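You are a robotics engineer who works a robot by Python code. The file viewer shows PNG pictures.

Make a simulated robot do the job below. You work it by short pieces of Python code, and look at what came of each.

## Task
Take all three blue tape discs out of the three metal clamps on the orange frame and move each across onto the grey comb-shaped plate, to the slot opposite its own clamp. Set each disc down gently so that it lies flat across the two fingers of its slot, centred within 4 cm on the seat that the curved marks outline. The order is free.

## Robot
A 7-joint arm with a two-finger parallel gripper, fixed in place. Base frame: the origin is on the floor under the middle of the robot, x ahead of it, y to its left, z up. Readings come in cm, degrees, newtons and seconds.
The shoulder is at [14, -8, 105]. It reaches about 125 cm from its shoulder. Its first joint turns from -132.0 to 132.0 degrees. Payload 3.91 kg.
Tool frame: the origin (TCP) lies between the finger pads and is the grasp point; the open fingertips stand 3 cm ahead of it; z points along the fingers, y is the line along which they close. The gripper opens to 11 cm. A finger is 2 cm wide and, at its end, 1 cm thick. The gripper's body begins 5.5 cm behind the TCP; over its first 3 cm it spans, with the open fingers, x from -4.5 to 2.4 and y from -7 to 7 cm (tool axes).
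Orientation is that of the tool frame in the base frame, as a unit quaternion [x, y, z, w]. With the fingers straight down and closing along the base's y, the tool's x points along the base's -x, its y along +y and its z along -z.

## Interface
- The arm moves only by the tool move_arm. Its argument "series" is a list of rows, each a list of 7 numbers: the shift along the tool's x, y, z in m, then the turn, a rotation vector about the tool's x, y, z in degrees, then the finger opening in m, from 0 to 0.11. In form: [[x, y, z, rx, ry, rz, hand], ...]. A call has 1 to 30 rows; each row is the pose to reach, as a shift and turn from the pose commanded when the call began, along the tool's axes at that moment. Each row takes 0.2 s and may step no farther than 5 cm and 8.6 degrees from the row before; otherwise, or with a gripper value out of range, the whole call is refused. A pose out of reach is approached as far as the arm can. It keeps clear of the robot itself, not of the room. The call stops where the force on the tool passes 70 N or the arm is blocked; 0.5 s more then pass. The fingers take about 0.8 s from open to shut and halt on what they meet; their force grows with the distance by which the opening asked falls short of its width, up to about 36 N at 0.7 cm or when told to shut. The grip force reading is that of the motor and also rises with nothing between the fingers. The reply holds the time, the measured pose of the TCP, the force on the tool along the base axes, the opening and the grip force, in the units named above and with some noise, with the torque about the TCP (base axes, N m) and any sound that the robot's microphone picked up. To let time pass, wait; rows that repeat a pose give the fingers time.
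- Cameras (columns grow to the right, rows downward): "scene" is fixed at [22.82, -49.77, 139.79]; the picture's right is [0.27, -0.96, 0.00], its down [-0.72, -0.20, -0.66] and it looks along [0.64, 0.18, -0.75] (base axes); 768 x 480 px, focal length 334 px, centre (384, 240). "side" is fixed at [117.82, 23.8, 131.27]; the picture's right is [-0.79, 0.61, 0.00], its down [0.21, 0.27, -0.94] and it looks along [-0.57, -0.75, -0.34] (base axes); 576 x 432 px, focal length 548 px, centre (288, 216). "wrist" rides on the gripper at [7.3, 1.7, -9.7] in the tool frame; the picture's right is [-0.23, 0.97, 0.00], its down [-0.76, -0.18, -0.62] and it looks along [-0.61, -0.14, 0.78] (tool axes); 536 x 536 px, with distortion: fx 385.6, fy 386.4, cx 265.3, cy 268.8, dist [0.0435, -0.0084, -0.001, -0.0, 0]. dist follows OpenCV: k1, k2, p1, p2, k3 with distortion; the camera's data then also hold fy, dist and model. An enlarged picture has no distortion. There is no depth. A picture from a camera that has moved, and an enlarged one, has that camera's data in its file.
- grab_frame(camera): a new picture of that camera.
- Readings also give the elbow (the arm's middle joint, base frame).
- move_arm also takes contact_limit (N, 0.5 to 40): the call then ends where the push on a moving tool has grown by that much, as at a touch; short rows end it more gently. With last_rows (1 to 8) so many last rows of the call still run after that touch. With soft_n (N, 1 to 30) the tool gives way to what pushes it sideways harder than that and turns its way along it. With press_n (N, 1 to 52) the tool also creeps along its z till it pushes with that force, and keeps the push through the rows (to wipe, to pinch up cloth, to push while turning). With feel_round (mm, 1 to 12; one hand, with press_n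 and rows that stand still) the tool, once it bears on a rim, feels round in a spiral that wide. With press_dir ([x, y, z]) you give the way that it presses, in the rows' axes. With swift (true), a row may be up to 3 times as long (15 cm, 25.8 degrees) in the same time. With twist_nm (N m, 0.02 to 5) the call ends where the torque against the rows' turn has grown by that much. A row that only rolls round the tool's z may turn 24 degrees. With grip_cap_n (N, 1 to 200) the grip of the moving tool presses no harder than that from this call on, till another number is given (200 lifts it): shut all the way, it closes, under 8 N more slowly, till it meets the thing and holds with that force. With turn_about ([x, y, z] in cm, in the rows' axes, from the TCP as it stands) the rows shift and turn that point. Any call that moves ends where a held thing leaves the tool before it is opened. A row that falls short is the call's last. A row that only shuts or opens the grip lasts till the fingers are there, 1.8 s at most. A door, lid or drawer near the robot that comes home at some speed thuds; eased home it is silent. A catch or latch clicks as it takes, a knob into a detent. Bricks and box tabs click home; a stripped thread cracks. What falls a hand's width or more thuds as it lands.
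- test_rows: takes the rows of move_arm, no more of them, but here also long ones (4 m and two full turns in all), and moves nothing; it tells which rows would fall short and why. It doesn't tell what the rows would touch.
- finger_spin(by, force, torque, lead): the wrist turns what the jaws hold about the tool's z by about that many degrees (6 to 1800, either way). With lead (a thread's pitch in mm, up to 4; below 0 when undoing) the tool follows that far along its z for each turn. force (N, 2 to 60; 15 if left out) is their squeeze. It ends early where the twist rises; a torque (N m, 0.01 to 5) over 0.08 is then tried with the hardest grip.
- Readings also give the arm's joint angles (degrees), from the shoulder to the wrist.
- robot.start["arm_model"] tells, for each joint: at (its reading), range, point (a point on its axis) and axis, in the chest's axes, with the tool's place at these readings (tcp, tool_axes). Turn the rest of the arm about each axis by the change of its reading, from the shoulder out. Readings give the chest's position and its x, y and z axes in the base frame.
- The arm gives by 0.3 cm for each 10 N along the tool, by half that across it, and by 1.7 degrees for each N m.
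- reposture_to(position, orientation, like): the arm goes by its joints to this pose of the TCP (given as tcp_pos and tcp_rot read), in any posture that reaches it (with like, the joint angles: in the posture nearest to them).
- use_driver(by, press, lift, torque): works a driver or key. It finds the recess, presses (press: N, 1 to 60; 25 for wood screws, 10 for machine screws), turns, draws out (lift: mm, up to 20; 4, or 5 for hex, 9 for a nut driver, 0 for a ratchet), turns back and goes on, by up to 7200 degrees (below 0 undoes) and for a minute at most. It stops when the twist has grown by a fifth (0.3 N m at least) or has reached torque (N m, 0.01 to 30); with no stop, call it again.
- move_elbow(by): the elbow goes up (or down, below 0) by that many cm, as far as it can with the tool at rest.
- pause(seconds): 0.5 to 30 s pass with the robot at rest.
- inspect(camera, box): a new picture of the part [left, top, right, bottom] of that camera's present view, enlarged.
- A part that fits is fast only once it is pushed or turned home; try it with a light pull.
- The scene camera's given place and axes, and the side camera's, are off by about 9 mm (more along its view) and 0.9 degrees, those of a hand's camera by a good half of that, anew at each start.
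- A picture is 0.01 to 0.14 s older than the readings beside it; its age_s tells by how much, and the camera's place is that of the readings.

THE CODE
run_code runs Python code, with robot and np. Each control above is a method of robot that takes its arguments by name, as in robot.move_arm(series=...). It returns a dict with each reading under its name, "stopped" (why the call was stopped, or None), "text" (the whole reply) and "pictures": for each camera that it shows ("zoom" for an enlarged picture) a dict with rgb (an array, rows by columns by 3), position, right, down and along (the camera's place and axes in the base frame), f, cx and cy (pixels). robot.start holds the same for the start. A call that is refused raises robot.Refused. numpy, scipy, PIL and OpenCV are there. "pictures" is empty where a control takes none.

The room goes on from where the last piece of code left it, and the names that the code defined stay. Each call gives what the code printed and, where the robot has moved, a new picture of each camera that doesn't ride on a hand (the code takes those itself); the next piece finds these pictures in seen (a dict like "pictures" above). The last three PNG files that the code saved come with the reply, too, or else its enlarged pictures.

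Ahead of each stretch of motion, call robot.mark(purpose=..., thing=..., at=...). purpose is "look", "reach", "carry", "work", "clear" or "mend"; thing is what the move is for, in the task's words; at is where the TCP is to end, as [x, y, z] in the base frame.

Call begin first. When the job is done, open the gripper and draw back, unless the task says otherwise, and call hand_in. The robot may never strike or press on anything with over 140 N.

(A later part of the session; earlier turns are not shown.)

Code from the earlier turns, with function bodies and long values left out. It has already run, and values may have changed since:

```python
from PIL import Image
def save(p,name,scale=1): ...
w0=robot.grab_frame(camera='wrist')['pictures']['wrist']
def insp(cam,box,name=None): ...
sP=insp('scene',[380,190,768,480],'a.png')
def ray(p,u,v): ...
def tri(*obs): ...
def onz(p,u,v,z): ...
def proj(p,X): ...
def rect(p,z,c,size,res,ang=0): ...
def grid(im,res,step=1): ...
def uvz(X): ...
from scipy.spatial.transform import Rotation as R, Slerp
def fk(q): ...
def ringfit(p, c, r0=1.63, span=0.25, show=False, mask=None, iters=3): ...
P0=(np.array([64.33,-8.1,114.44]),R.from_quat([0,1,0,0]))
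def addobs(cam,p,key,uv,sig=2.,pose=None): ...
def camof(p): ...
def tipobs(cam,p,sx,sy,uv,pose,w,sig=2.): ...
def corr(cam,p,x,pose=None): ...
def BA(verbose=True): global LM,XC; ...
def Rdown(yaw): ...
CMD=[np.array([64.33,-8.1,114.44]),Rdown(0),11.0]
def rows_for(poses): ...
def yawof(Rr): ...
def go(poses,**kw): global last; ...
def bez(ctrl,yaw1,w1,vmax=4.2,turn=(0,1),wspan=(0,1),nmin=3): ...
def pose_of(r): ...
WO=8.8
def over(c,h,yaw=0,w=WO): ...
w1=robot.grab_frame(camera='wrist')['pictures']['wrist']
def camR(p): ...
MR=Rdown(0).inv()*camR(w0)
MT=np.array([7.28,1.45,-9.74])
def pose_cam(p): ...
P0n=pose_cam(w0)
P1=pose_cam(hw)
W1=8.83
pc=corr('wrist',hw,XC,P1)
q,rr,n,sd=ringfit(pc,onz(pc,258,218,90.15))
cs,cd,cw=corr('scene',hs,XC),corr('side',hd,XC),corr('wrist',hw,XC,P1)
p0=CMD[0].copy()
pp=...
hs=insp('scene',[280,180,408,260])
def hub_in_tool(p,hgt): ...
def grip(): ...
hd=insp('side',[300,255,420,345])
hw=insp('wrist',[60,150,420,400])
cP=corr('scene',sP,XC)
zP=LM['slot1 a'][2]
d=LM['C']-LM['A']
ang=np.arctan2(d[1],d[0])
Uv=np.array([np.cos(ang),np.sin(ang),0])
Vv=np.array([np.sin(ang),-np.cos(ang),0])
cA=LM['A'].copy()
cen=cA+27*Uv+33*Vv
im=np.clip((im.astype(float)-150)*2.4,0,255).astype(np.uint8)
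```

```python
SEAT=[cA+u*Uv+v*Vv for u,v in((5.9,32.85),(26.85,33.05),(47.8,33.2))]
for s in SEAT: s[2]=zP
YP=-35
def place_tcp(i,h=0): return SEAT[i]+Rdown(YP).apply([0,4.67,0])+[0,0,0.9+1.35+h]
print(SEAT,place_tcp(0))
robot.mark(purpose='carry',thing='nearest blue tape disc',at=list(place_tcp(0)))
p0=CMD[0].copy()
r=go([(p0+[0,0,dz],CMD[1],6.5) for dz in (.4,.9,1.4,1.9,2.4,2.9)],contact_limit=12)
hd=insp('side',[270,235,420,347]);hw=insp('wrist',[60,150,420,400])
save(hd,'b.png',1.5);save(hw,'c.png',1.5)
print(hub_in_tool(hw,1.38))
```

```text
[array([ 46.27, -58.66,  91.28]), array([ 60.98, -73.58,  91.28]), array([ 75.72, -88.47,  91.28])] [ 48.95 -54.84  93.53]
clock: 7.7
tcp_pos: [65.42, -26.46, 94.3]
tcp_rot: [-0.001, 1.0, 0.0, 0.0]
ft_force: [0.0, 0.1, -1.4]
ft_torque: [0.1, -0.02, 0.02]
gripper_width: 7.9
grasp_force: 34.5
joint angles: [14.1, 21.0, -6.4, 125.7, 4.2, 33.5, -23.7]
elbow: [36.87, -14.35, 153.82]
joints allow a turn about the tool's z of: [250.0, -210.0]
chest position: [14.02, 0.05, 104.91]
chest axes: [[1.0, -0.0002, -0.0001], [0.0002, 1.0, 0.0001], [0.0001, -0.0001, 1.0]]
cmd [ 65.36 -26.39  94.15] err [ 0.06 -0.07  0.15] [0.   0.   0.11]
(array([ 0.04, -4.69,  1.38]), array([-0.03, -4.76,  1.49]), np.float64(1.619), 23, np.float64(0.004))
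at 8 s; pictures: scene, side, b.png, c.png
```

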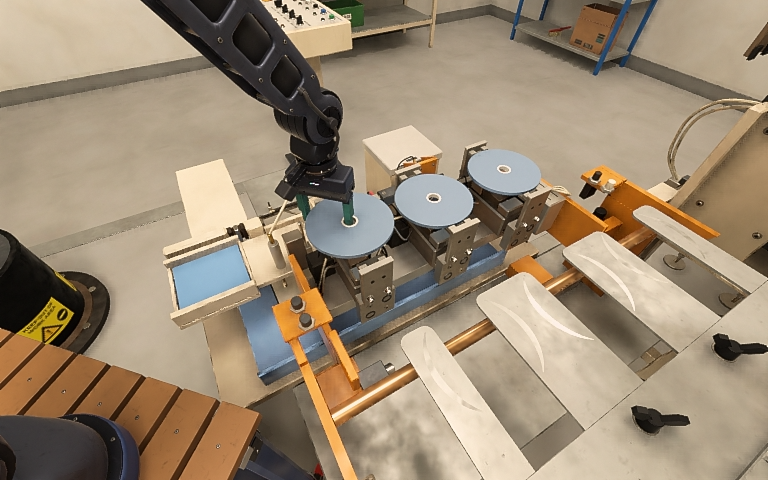

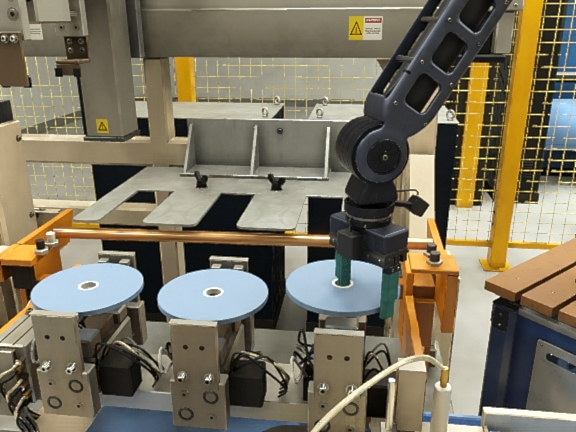

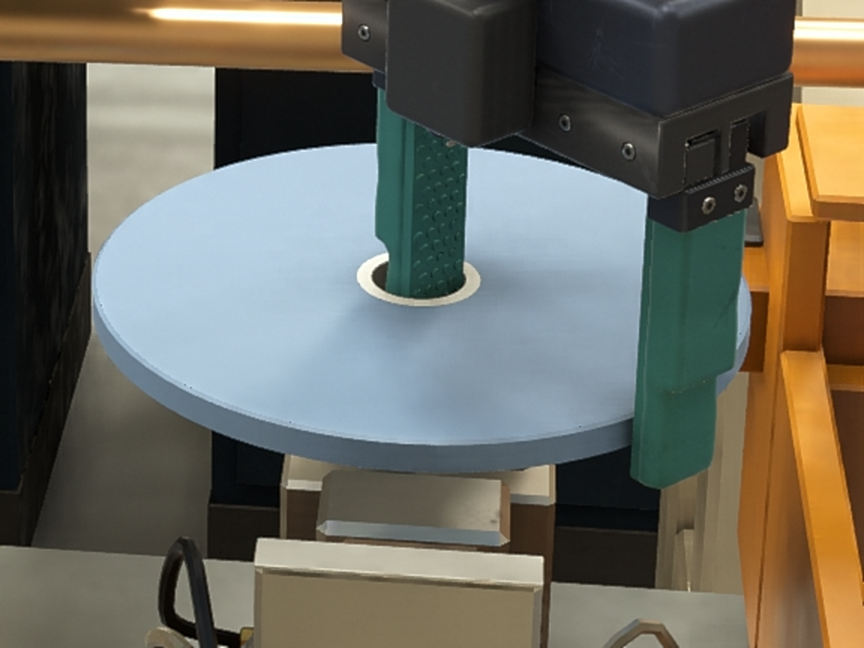

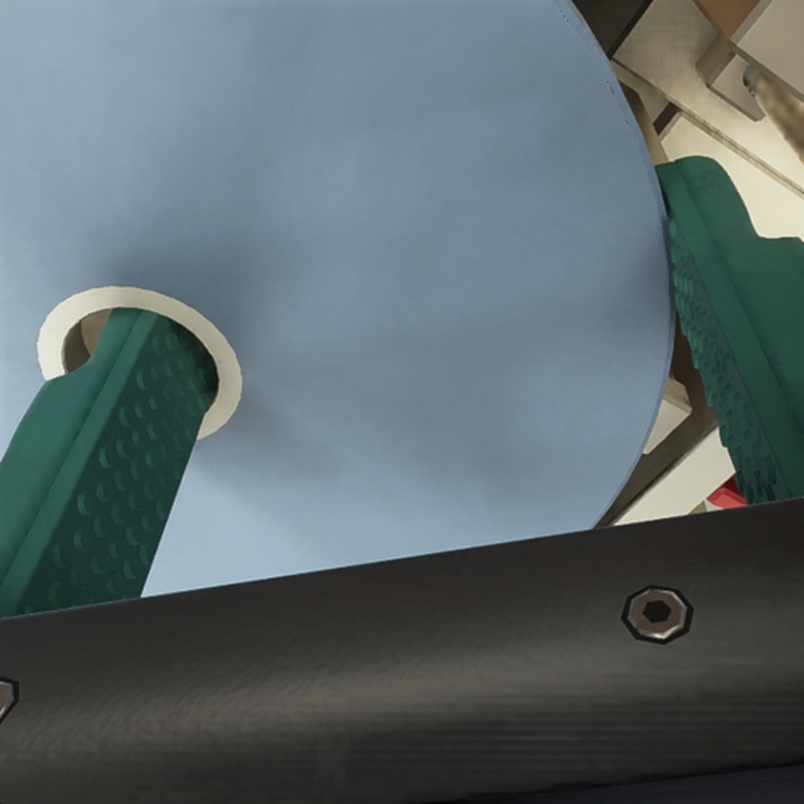

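```python
tgt=place_tcp(0,1.2)
pp=bez([CMD[0]+[0,0,5.5],tgt+[0,0,5],tgt],YP,6.5,vmax=3.8,turn=(0.08,0.92))
for p in pp: print(uvz(p[0]),round(yawof(p[1]),1))
r=go(pp)
hs=insp('scene',[380,260,600,420]);hd=insp('side',[260,170,400,260]);hw=robot.grab_frame(camera='wrist')['pictures']['wrist']
save(hs,'a.png');save(hd,'b.png',1.5);save(hw,'c.png',1.5)
print(hub_in_tool(hw,1.38))
```

```text
[-3.31 -3.43 94.57] -0.0
[-3.12 -2.69 95.57] -0.0
[-2.63 -0.86 96.56] -0.7
[-1.89  1.92 97.37] -3.3
[-0.98  5.35 97.93] -7.4
[-0.06  8.81 98.25] -12.3
[ 0.86 12.28 98.37] -17.5
[ 1.78 15.75 98.33] -22.7
[ 2.7  19.21 98.11] -27.6
[ 3.61 22.66 97.64] -31.7
[ 4.36 25.47 96.95] -34.3
[ 4.86 27.35 96.08] -35.0
[ 5.08 28.17 95.15] -35.0
[ 5.1  28.25 94.73] -35.0
clock: 10.9
tcp_pos: [48.93, -54.94, 94.71]
tcp_rot: [0.3, 0.954, 0.001, -0.001]
ft_force: [-0.2, 0.6, -1.9]
ft_torque: [0.08, -0.03, -0.02]
gripper_width: 7.9
grasp_force: 34.9
joint angles: [38.1, 24.2, -18.1, 120.6, 12.4, 37.0, -29.9]
elbow: [33.54, -24.93, 152.61]
joints allow a turn about the tool's z of: [250.0, -210.0]
chest position: [14.02, 0.05, 104.91]
chest axes: [[1.0, -0.0002, -0.0001], [0.0002, 1.0, 0.0001], [0.0001, -0.0001, 1.0]]
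cmd [ 48.95 -54.84  94.73] err [-0.02 -0.1  -0.02] [0.14 0.07 0.09]
(array([ 0.03, -4.68,  1.38]), array([ 0.02, -4.69,  1.38]), np.float64(1.634), 35, np.float64(0.004))
at 11 s; pictures: scene, side, a.png, b.png, c.png
```

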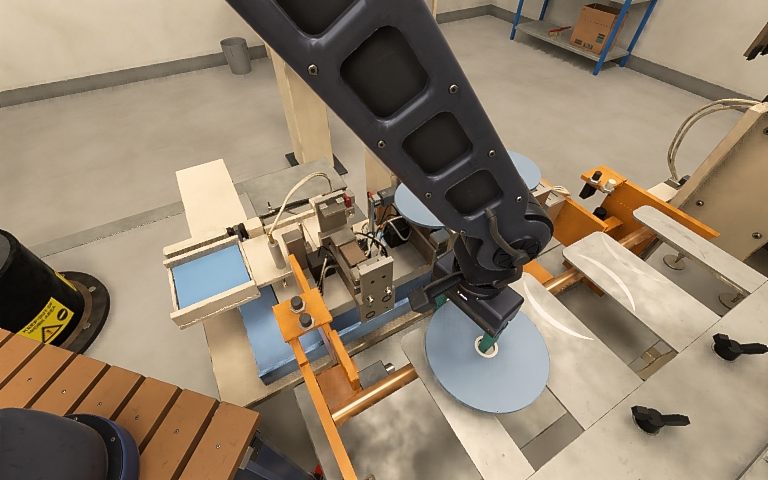

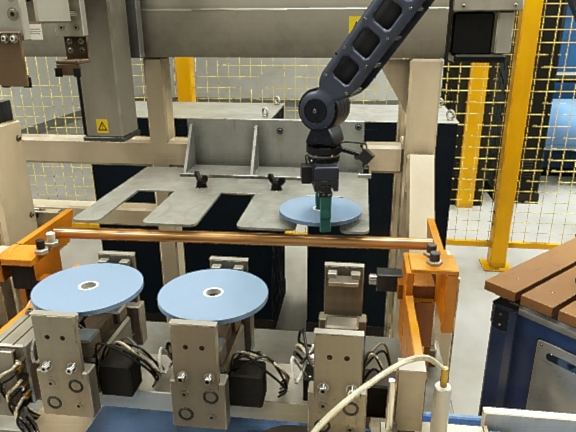

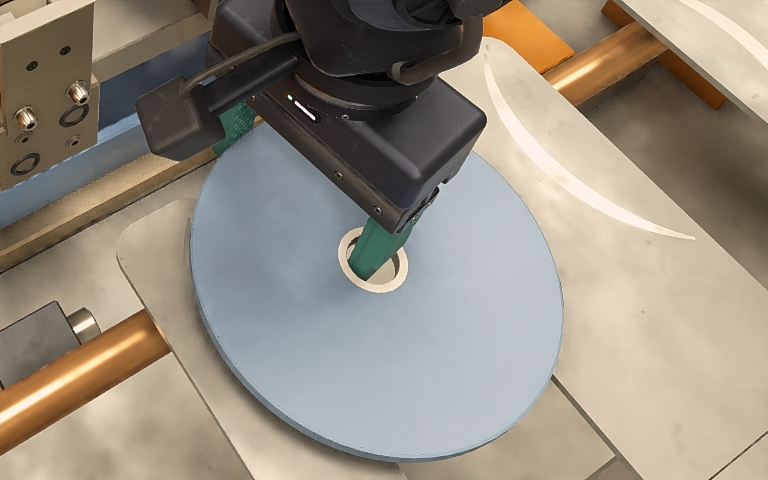

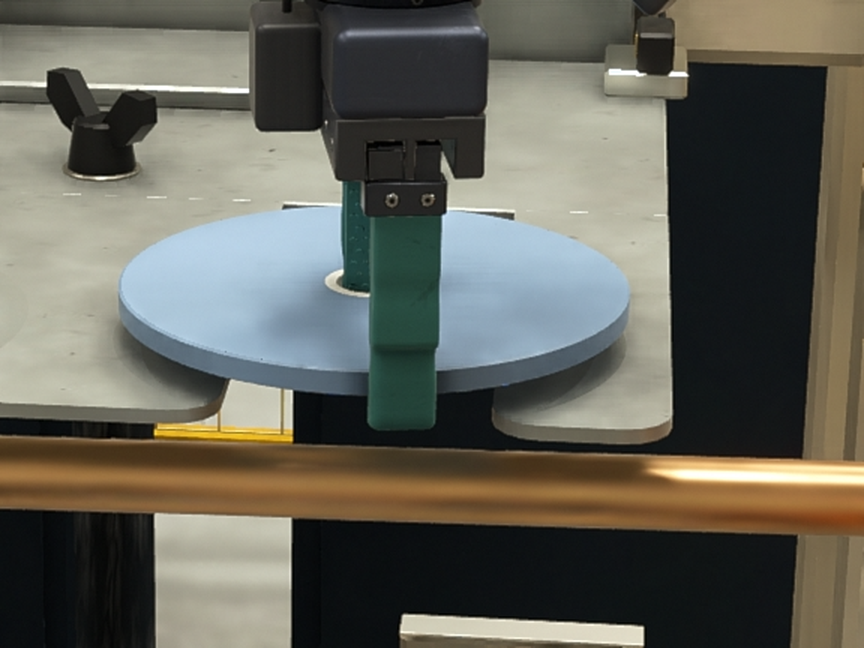

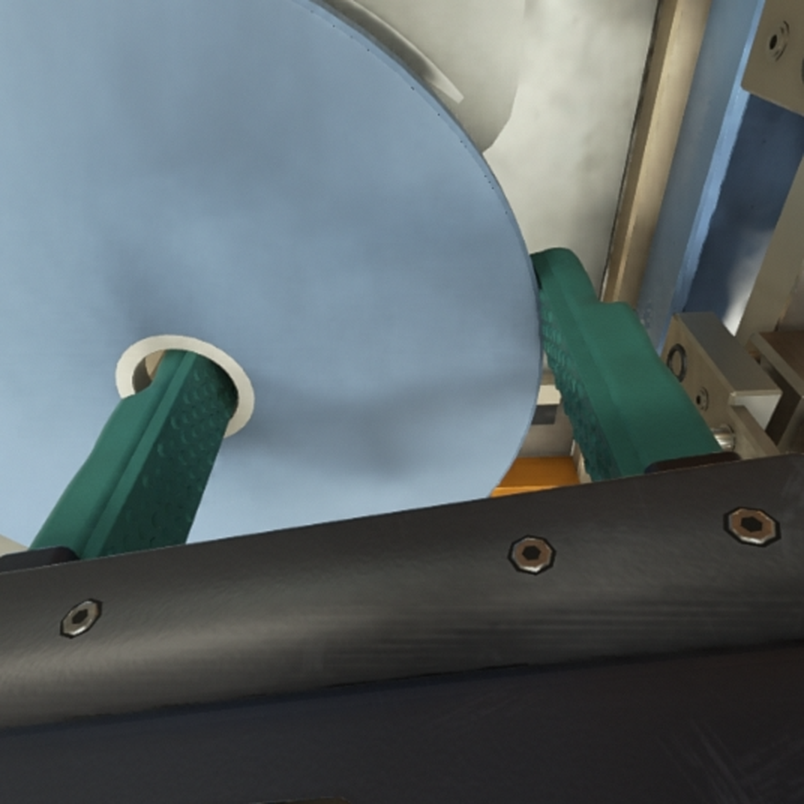

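```python
cs=corr('scene',hs,XC);q,rr,n,sd=ringfit(cs,SEAT[0]+[0,0,2.1],span=.4);print(uvz(onz(cs,*q,zP+2.1)),rr,n)
p0=CMD[0].copy()
r=go([(p0+[0,0,-dz],CMD[1],6.5) for dz in (.3,.6,.8,.95,1.1,1.25,1.4,1.55,1.7)],contact_limit=3)
hd=insp('side',[260,170,400,260]);hw=robot.grab_frame(camera='wrist')['pictures']['wrist']
save(hd,'b.png',1.5);save(hw,'c.png',1.5)
print(hub_in_tool(hw,1.38),pose_cam(hw)[0],fk(r['joint angles'])[0])
```

```text
[ 5.7  33.13 93.38] 1.6558454565217573 70
clock: 12.8
tcp_pos: [48.8, -54.93, 93.74]
tcp_rot: [0.301, 0.954, 0.0, 0.0]
ft_force: [0.5, 1.2, -1.9]
ft_torque: [0.02, -0.03, 0.02]
gripper_width: 7.9
grasp_force: 34.9
joint angles: [38.3, 25.1, -17.8, 120.8, 12.8, 35.8, -30.0]
elbow: [34.18, -25.65, 152.1]
joints allow a turn about the tool's z of: [250.0, -210.0]
chest position: [14.02, 0.05, 104.91]
chest axes: [[1.0, -0.0002, -0.0001], [0.0002, 1.0, 0.0001], [0.0001, -0.0001, 1.0]]
stopped in row 7: the force on the tool changed by as much as was asked; the commanded pose now lies on the row's line, as far along as the tool got
cmd [ 48.95 -54.84  93.03] err [-0.15 -0.09  0.71] [ 0.    0.   -0.02]
(array([ 0.02, -4.69,  1.38]), array([ 0.03, -4.68,  1.36]), np.float64(1.638), 46, np.float64(0.003)) [ 49.1  -54.88  93.71] [ 48.96 -54.88  93.69]
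at 13 s; pictures: scene, side, b.png, c.png
```

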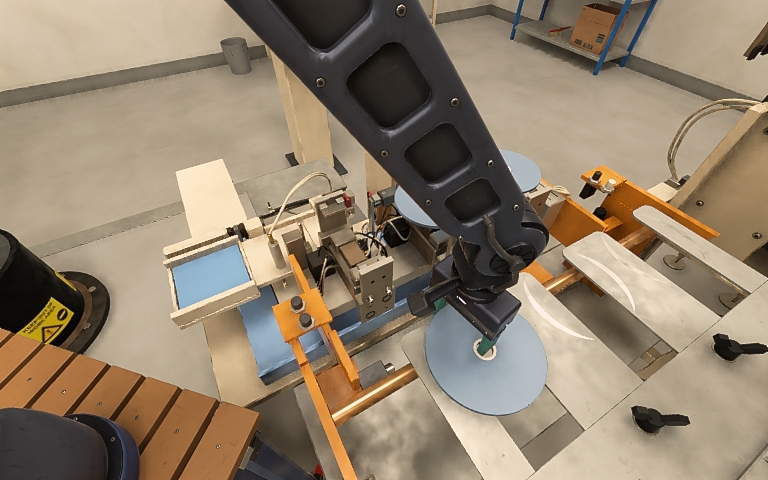

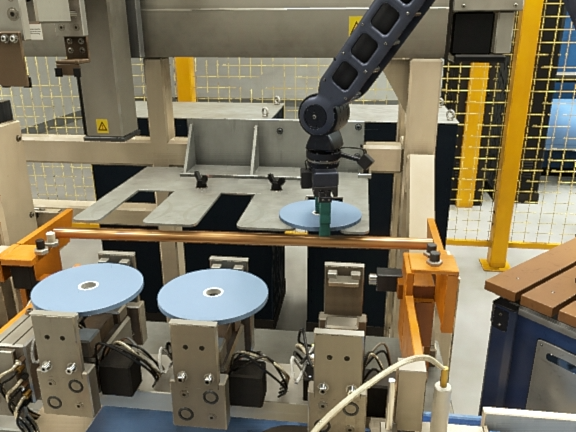

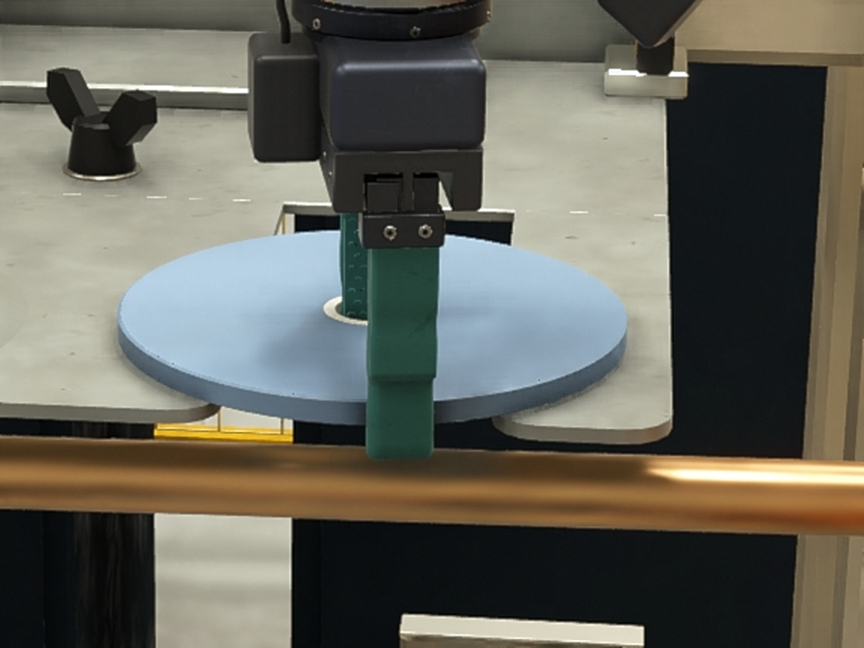

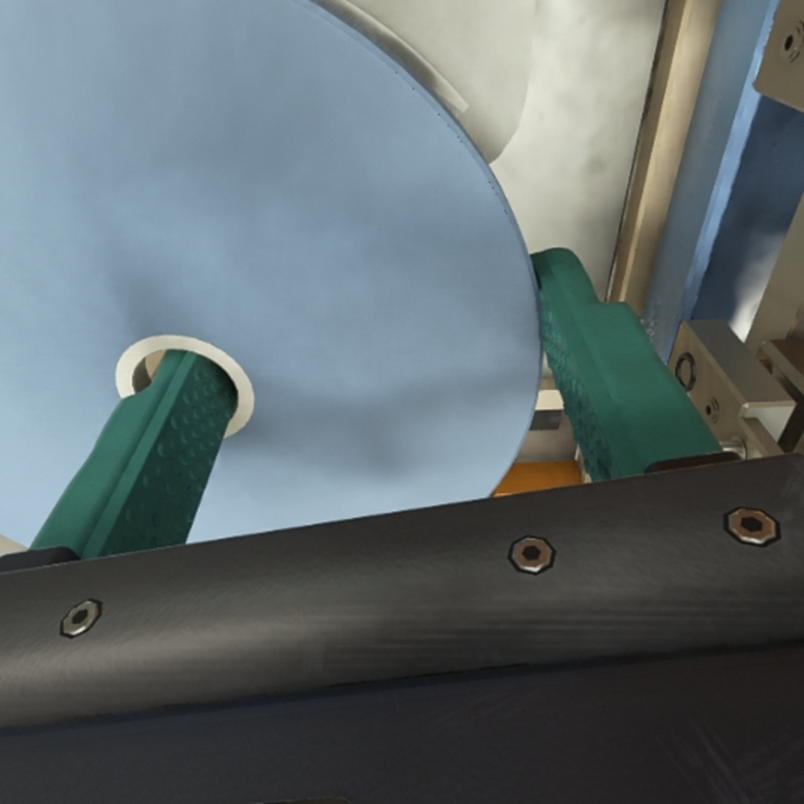

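```python
CMD[0]=np.array([p0[0],p0[1],93.68])
robot.mark(purpose='clear',thing='nearest blue tape disc',at=list(CMD[0]+[0,0,3]))
def release():
    p=CMD[0]+[0,0,-0.1]
    return go([(p,CMD[1],6.5),(p,CMD[1],8.4)])
r=release()
hw=insp('wrist',[60,150,420,400]);save(hw,'c.png',1.5)
print(hub_in_tool(hw,1.38))
```

```text
clock: 13.7
tcp_pos: [48.86, -54.92, 93.56]
tcp_rot: [0.301, 0.954, -0.001, 0.0]
ft_force: [-0.5, 0.5, 0.6]
ft_torque: [0.02, 0.01, 0.03]
gripper_width: 8.37
grasp_force: 0.0
joint angles: [38.3, 25.2, -17.8, 120.8, 12.8, 35.6, -30.0]
elbow: [34.08, -25.77, 152.16]
joints allow a turn about the tool's z of: [250.0, -210.0]
chest position: [14.02, 0.05, 104.91]
chest axes: [[1.0, -0.0002, 0.0], [0.0002, 1.0, 0.0001], [0.0, -0.0001, 1.0]]
cmd [ 48.95 -54.84  93.58] err [-0.09 -0.08 -0.02] [-0.11  0.03 -0.02]
(array([-0.08, -4.8 ,  1.38]), array([ 0.01, -4.71,  1.24]), np.float64(1.655), 33, np.float64(0.004))
at 14 s; pictures: scene, side, c.png
```

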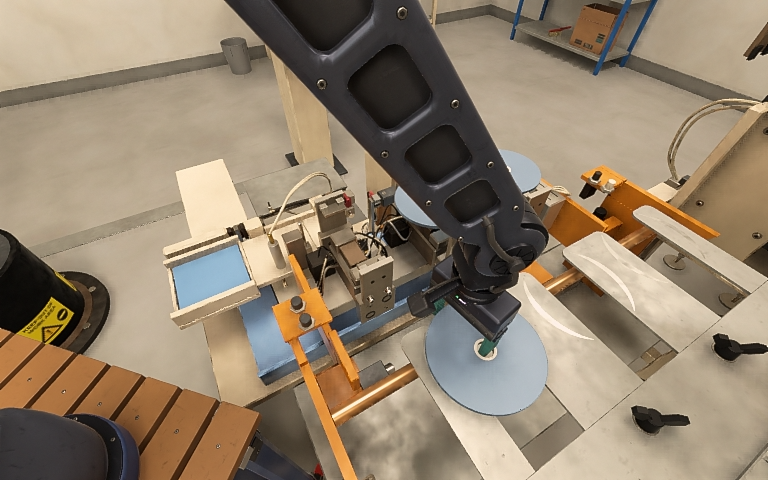

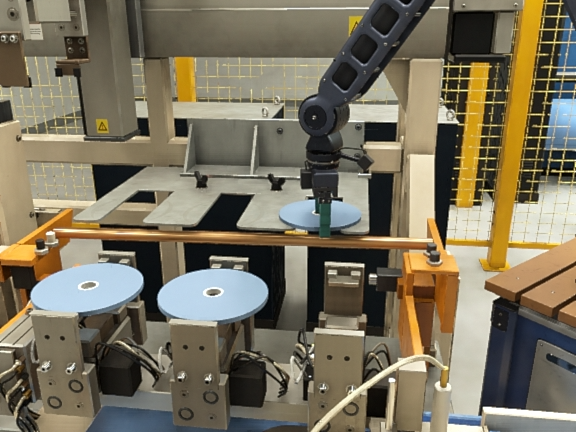

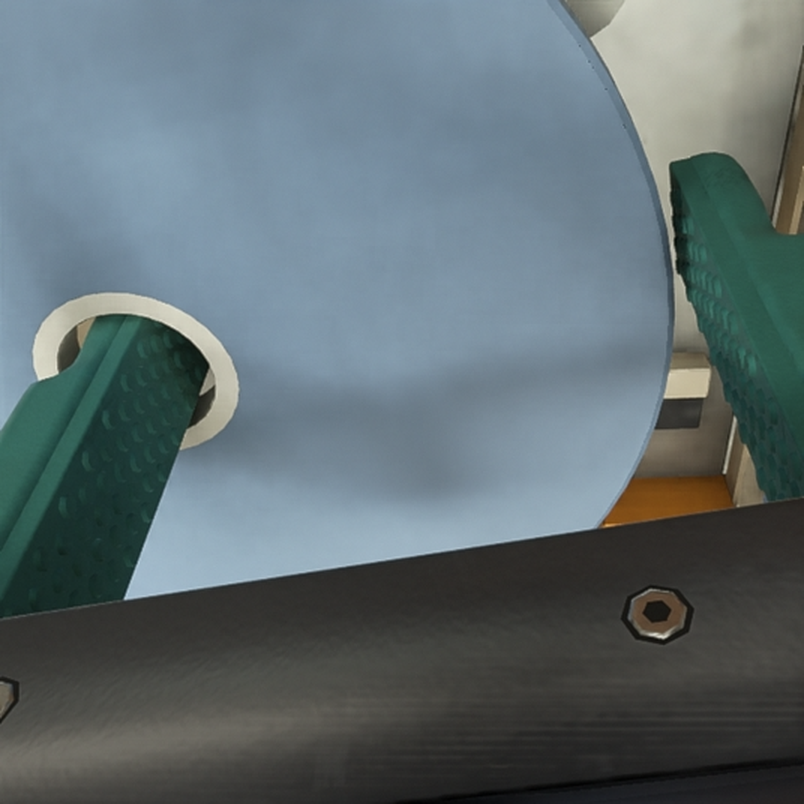

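```python
OFF=np.array([0.08,0.15,-0.03])
def lift_out():
    p0=CMD[0].copy()
    return go([(p0+[0,0,dz],CMD[1],8.4) for dz in (.5,1.3,2.2,3.1)])
r=lift_out()
if not r['stopped'] and r['ft_force'][2]>-1.3:
    tgt=over(LM['B']+OFF,1.5)
    robot.mark(purpose='reach',thing='middle blue tape disc',at=list(over(LM['B']+OFF,-1.6)))
    r=go(bez([CMD[0]+[0,0,4],tgt+[0,0,7],tgt],0,WO,turn=(0.05,0.9),wspan=(0.1,0.12)))
hs2=insp('scene',[370,150,498,230]);hd2=insp('side',[170,250,290,340]);hw=insp('wrist',[85,160,205,280])
save(hs2,'a.png',2);save(hd2,'b.png',2);save(hw,'c.png',1.5)
print(hub_in_tool(hw,4.5))
```

```text
clock: 14.9
tcp_pos: [48.92, -54.85, 96.65]
tcp_rot: [0.301, 0.954, -0.001, 0.0]
ft_force: [-0.2, 0.0, 0.1]
ft_torque: [0.02, 0.0, -0.01]
gripper_width: 8.37
grasp_force: 0.1
joint angles: [37.4, 22.6, -18.8, 120.2, 11.3, 38.8, -28.7]
elbow: [32.56, -23.92, 153.21]
joints allow a turn about the tool's z of: [250.0, -210.0]
chest position: [14.02, 0.05, 104.91]
chest axes: [[1.0, -0.0002, -0.0001], [0.0002, 1.0, 0.0001], [0.0001, -0.0001, 1.0]]
cmd [ 48.95 -54.84  96.68] err [-0.03 -0.01 -0.03] [-0.11  0.03 -0.02]
clock: 17.9
tcp_pos: [79.93, -40.68, 94.44]
tcp_rot: [0.0, 1.0, 0.0, -0.001]
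ft_force: [0.9, 0.0, 0.0]
ft_torque: [0.02, -0.01, 0.03]
gripper_width: 8.8
grasp_force: 0.1
joint angles: [21.5, 35.3, -6.6, 99.2, 5.2, 45.9, -30.6]
elbow: [46.12, -21.43, 146.9]
joints allow a turn about the tool's z of: [240.0, -190.0]
chest position: [14.01, 0.05, 104.91]
chest axes: [[1.0, -0.0002, 0.0], [0.0002, 1.0, 0.0], [0.0, 0.0, 1.0]]
cmd [ 79.93 -40.71  94.39] err [0.   0.03 0.05] [0.   0.11 0.  ]
(array([-0.12, -4.9 ,  4.5 ]), array([-0.14, -4.91,  4.53]), np.float64(1.631), 67, np.float64(0.005))
at 18 s; pictures: scene, side, a.png, b.png, c.png
```

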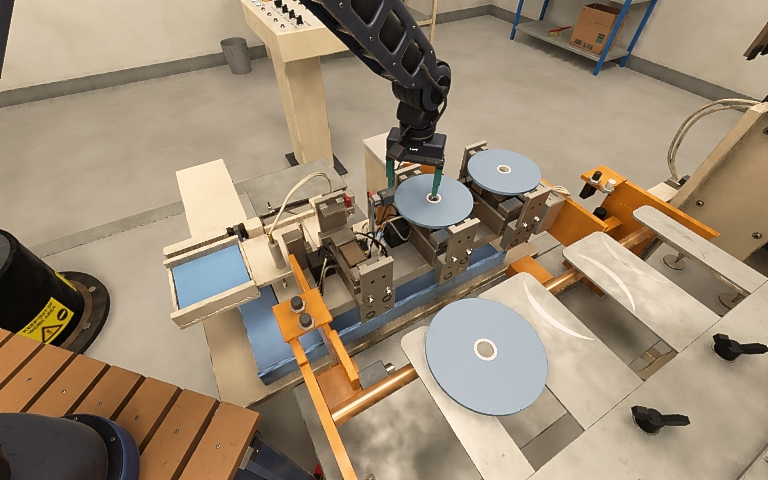

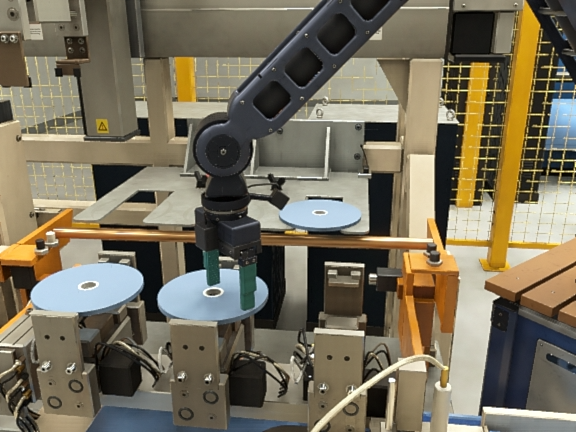

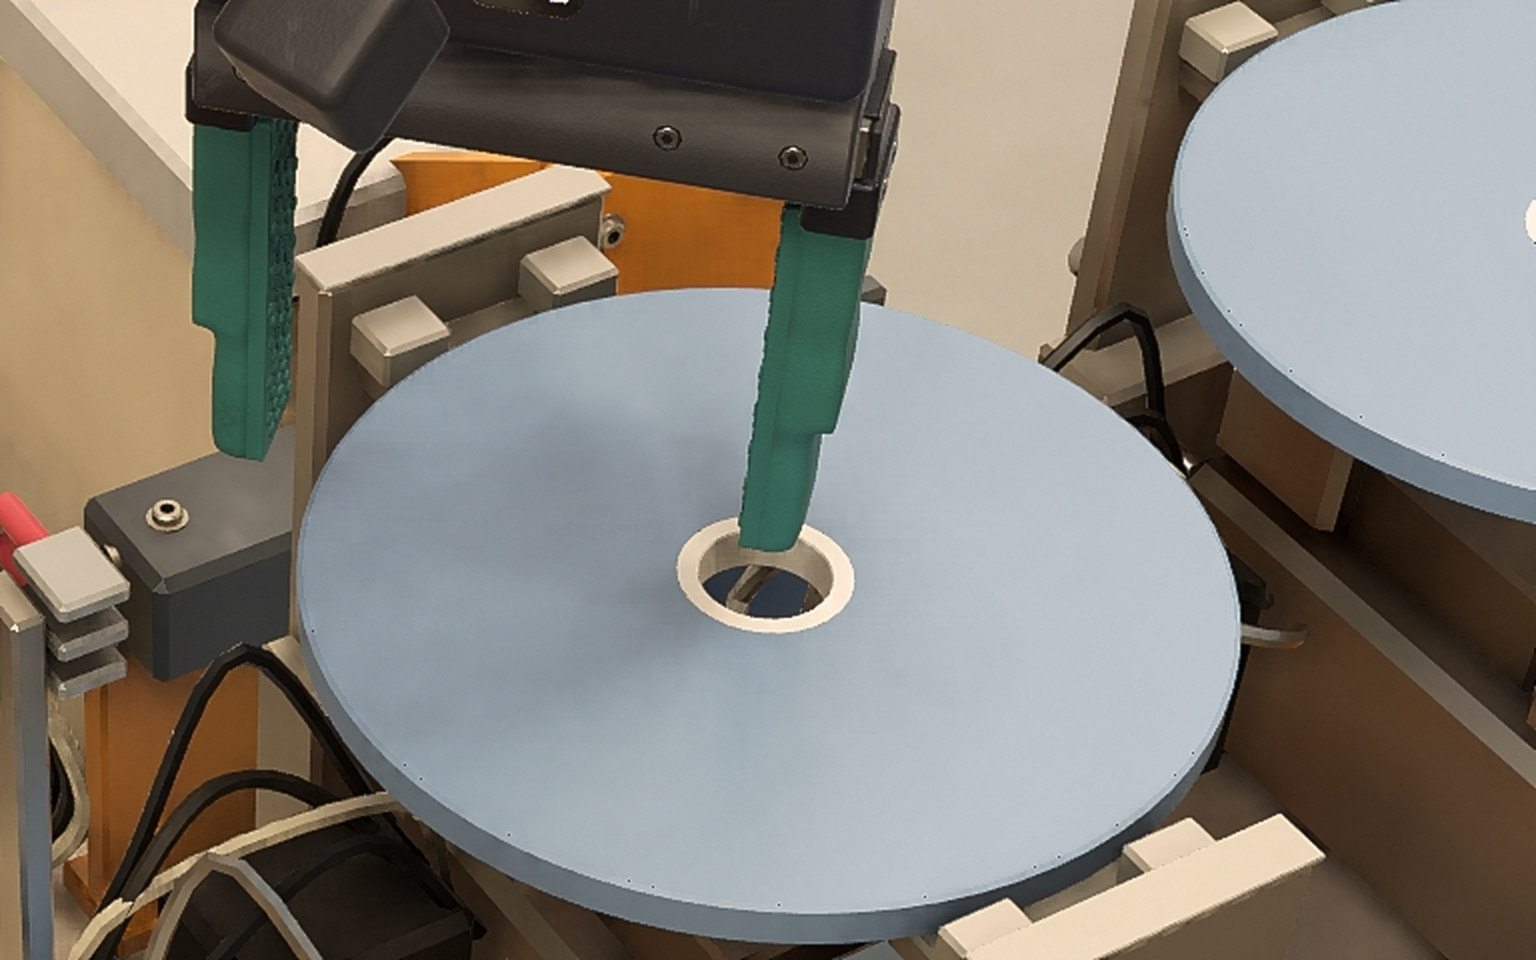

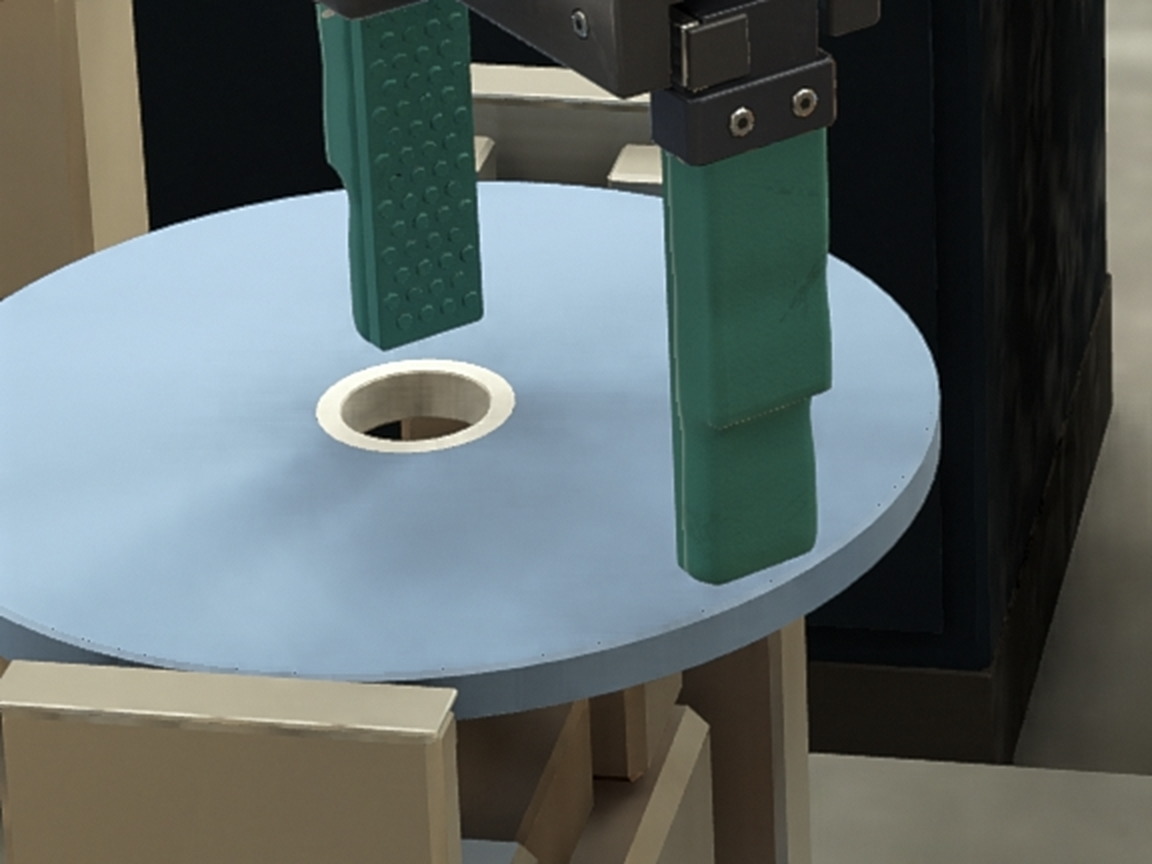

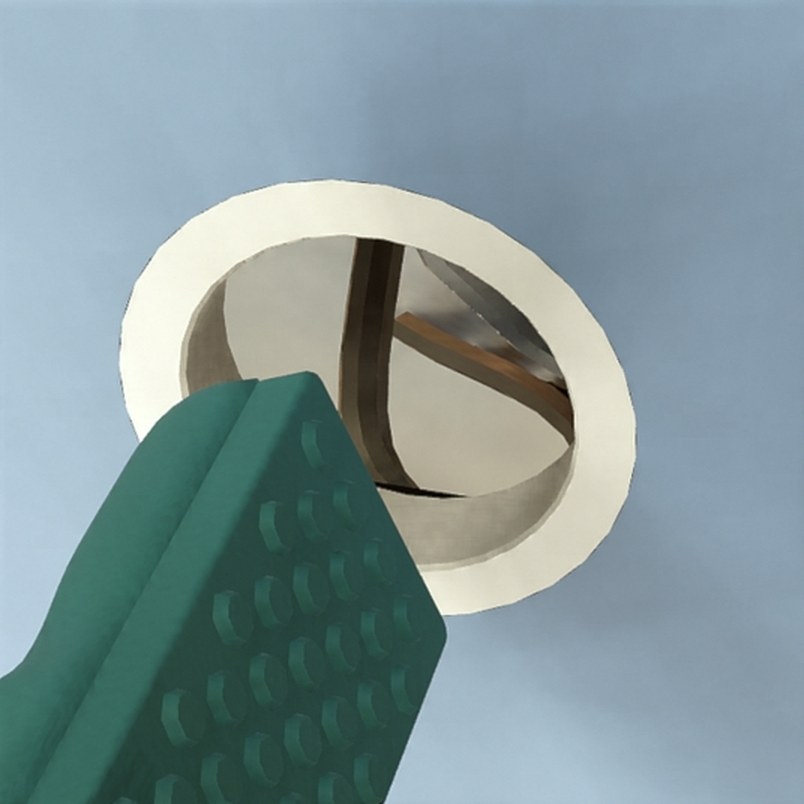

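```python
cs,cd=corr('scene',hs2,XC),corr('side',hd2,XC)
t,e=tri((cs,740/2,547/2),(cd,485/2,319/2));print(t,e,'hub-tip',LM['B']-t,'(wanted 0.98,-0.45)')
hw=robot.grab_frame(camera='wrist')['pictures']['wrist'];save(hw,'c.png',1.5)
```

```text
[ 78.73 -45.29  91.38] [0.04 0.04] hub-tip [ 1.11 -0.48 -1.46] (wanted 0.98,-0.45)
at 18 s; pictures: c.png
```

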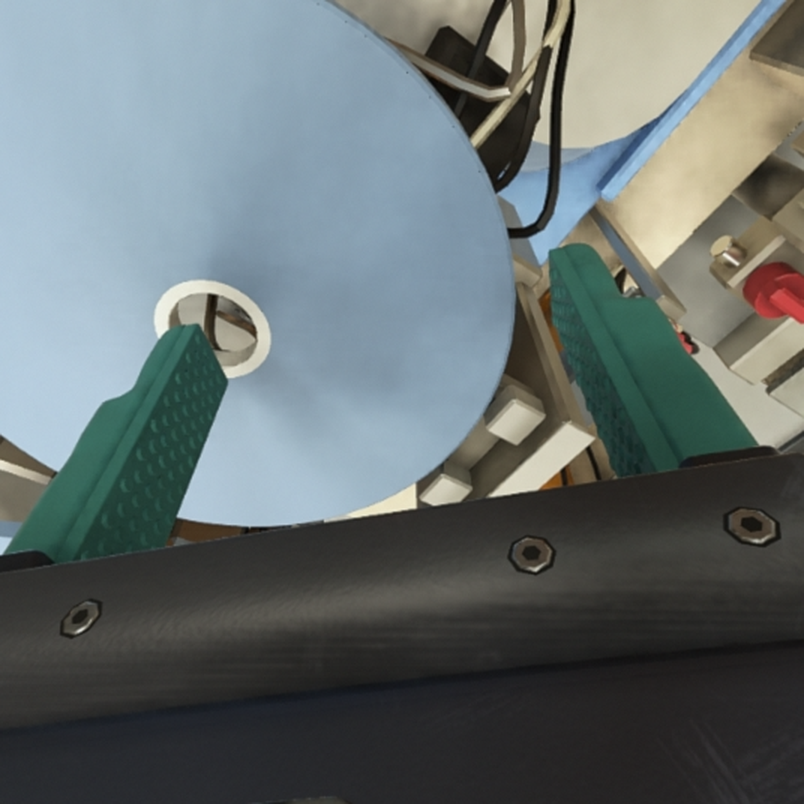

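```python
def insert(dx,dy,depth):
    p0=CMD[0].copy();n=int(np.ceil(depth/0.5))
    return go([(p0+[dx*min(1,i/2),dy*min(1,i/2),-depth*i/n],CMD[1],WO) for i in range(1,n+1)],contact_limit=5)
r=insert(0.13,0.0,3.12)
if not r['stopped']:
    hw=insp('wrist',[60,150,420,400]);print(hub_in_tool(hw,1.38))
    r=grip()
hd=insp('side',[150,245,290,350]);hw=insp('wrist',[60,150,420,400])
save(hd,'b.png',1.5);save(hw,'c.png',1.5)
print(hub_in_tool(hw,1.38))
```

```text
clock: 19.9
tcp_pos: [80.07, -40.9, 91.38]
tcp_rot: [0.0, 1.0, 0.0, 0.0]
ft_force: [-0.4, 0.2, 0.1]
ft_torque: [0.01, -0.03, 0.03]
gripper_width: 8.8
grasp_force: 0.1
joint angles: [21.8, 37.5, -6.2, 99.5, 5.5, 43.3, -30.8]
elbow: [47.63, -22.24, 145.14]
joints allow a turn about the tool's z of: [240.0, -190.0]
chest position: [14.02, 0.05, 104.91]
chest axes: [[1.0, -0.0002, -0.0001], [0.0002, 1.0, 0.0001], [0.0001, -0.0001, 1.0]]
cmd [ 80.06 -40.71  91.27] err [ 0.01 -0.19  0.11] [0. 0. 0.]
(array([ 0.07, -4.75,  1.38]), array([ 0.02, -4.8 ,  1.45]), np.float64(1.625), 31, np.float64(0.004))
clock: 22.1
tcp_pos: [80.11, -41.03, 91.27]
tcp_rot: [0.0, 1.0, 0.0, 0.0]
ft_force: [-0.6, 0.8, 1.6]
ft_torque: [0.05, -0.36, 0.04]
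gripper_width: 7.89
grasp_force: 36.1
joint angles: [22.1, 37.7, -6.2, 99.3, 5.5, 43.3, -31.0]
elbow: [47.66, -22.25, 144.96]
joints allow a turn about the tool's z of: [240.0, -190.0]
chest position: [14.01, 0.05, 104.91]
chest axes: [[1.0, -0.0002, 0.0], [0.0002, 1.0, 0.0001], [0.0, -0.0001, 1.0]]
cmd [ 80.06 -40.98  91.27] err [ 0.05 -0.05  0.  ] [0. 0. 0.]
(array([-0.  , -4.69,  1.38]), array([-0.04, -4.72,  1.43]), np.float64(1.628), 22, np.float64(0.004))
at 22 s; pictures: scene, side, b.png, c.png
```

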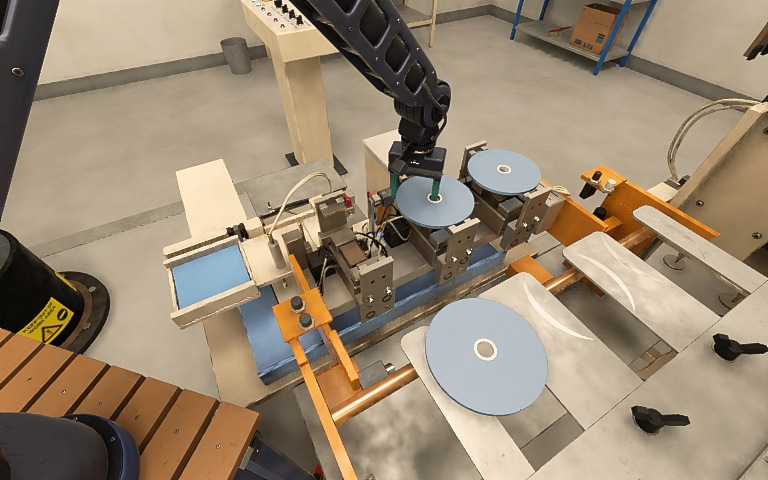

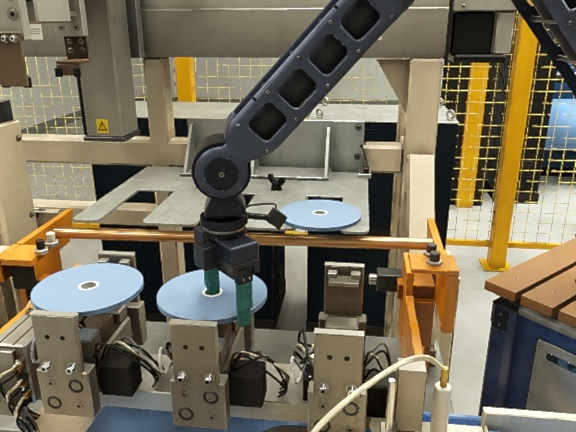

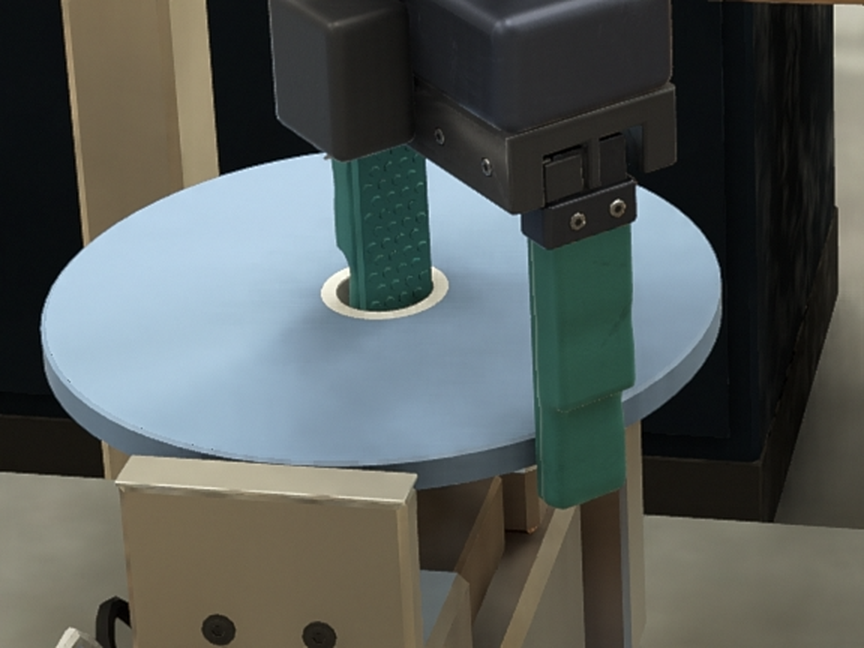

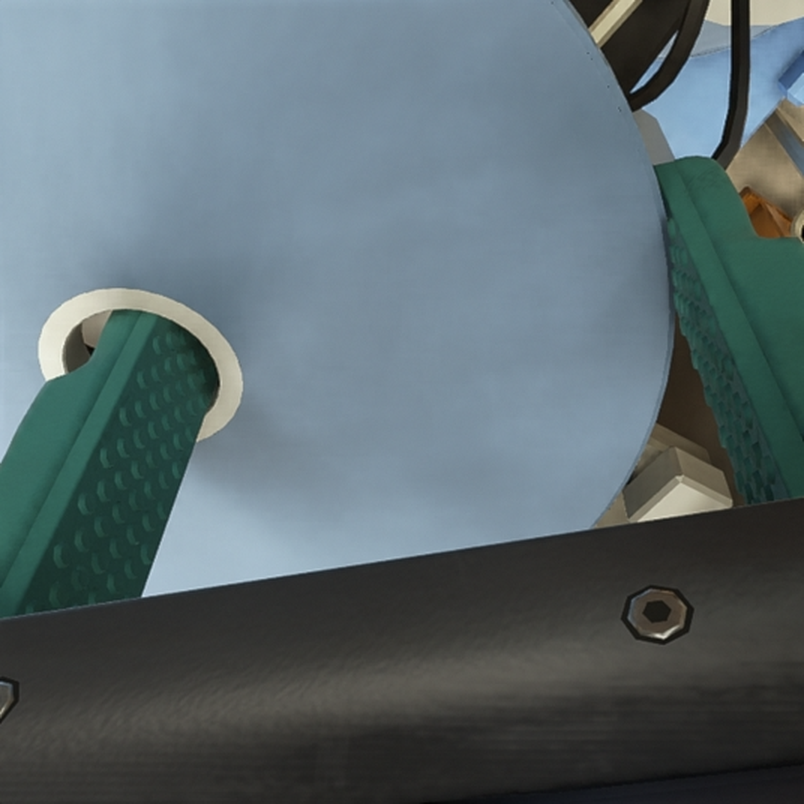

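```python
POFF=np.array([0.25,0.08,0.07])
def carry(i,name):
    robot.mark(purpose='carry',thing=name,at=list(place_tcp(i)+POFF))
    p0=CMD[0].copy()
    r=go([(p0+[0,0,dz],CMD[1],6.5) for dz in (.4,.9,1.4,1.9,2.4,2.9)],contact_limit=12)
    if r['stopped'] or abs(r['gripper_width']-7.9)>.15 or np.linalg.norm(r['ft_force'])>4.5 or np.linalg.norm(r['ft_torque'])>.25: return r
    tgt=place_tcp(i,1.0)+POFF
    return go(bez([CMD[0]+[0,0,5.5],tgt+[0,0,5],tgt],YP,6.5,vmax=3.8,turn=(0.08,0.92)))
r=carry(1,'middle blue tape disc')
hs=insp('scene',[490,220,682,340]);hd=insp('side',[160,165,300,260]);hw=robot.grab_frame(camera='wrist')['pictures']['wrist']
save(hs,'a.png');save(hd,'b.png',1.5);save(hw,'c.png',1.5)
print(hub_in_tool(hw,1.38))
cs=corr('scene',hs,XC);q,rr,n,sd=ringfit(cs,SEAT[1]+[0,0,1.9],span=.4);print(uvz(onz(cs,*q,zP+1.9)),rr,n)
```

```text
clock: 23.7
tcp_pos: [79.91, -41.12, 94.16]
tcp_rot: [-0.001, 1.0, 0.002, -0.001]
ft_force: [-0.2, -0.1, -2.5]
ft_torque: [0.08, -0.02, -0.03]
gripper_width: 7.89
grasp_force: 36.0
joint angles: [22.0, 35.7, -6.3, 98.9, 5.3, 45.8, -30.8]
elbow: [46.66, -21.55, 146.52]
joints allow a turn about the tool's z of: [240.0, -190.0]
chest position: [14.02, 0.05, 104.91]
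chest axes: [[1.0, -0.0002, -0.0001], [0.0002, 1.0, 0.0001], [0.0001, -0.0001, 1.0]]
cmd [ 80.06 -40.98  94.17] err [-0.15 -0.14 -0.01] [0.23 0.11 0.11]
clock: 27.1
tcp_pos: [63.77, -69.72, 94.71]
tcp_rot: [0.299, 0.954, -0.001, 0.003]
ft_force: [-0.4, -0.2, -2.1]
ft_torque: [0.07, -0.04, -0.01]
gripper_width: 7.89
grasp_force: 36.0
joint angles: [40.8, 40.6, -15.1, 90.1, 12.8, 50.6, -25.7]
elbow: [42.45, -34.07, 143.23]
joints allow a turn about the tool's z of: [230.0, -200.0]
chest position: [14.02, 0.04, 104.91]
chest axes: [[1.0, -0.0002, -0.0001], [0.0002, 1.0, 0.0001], [0.0001, -0.0001, 1.0]]
cmd [ 63.9  -69.68  94.6 ] err [-0.13 -0.04  0.11] [-0.21 -0.29  0.2 ]
Traceback (most recent call last):
  File "code25", line 13, in <module>
    print(hub_in_tool(hw,1.38))
          ~~~~~~~~~~~^^^^^^^^^
  File "code17", line 5, in hub_in_tool
    q,rr,n,sd=ringfit(pc,c,span=0.4,iters=4)
              ~~~~~~~^^^^^^^^^^^^^^^^^^^^^^^
  File "code11", line 20, in ringfit
    f=least_squares(lambda x:np.hypot(pts[:,0]-x[0],pts[:,1]-x[1])-x[2],[c[0],c[1],r0],loss='soft_l1',f_scale=0.01)
  File "code11", line 20, in <lambda>
    f=least_squares(lambda x:np.hypot(pts[:,0]-x[0],pts[:,1]-x[1])-x[2],[c[0],c[1],r0],loss='soft_l1',f_scale=0.01)
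                                      ~~~^^^^^
IndexError: too many indices for array: array is 1-dimensional, but 2 were indexed
at 27 s; pictures: scene, side, a.png, b.png, c.png
```

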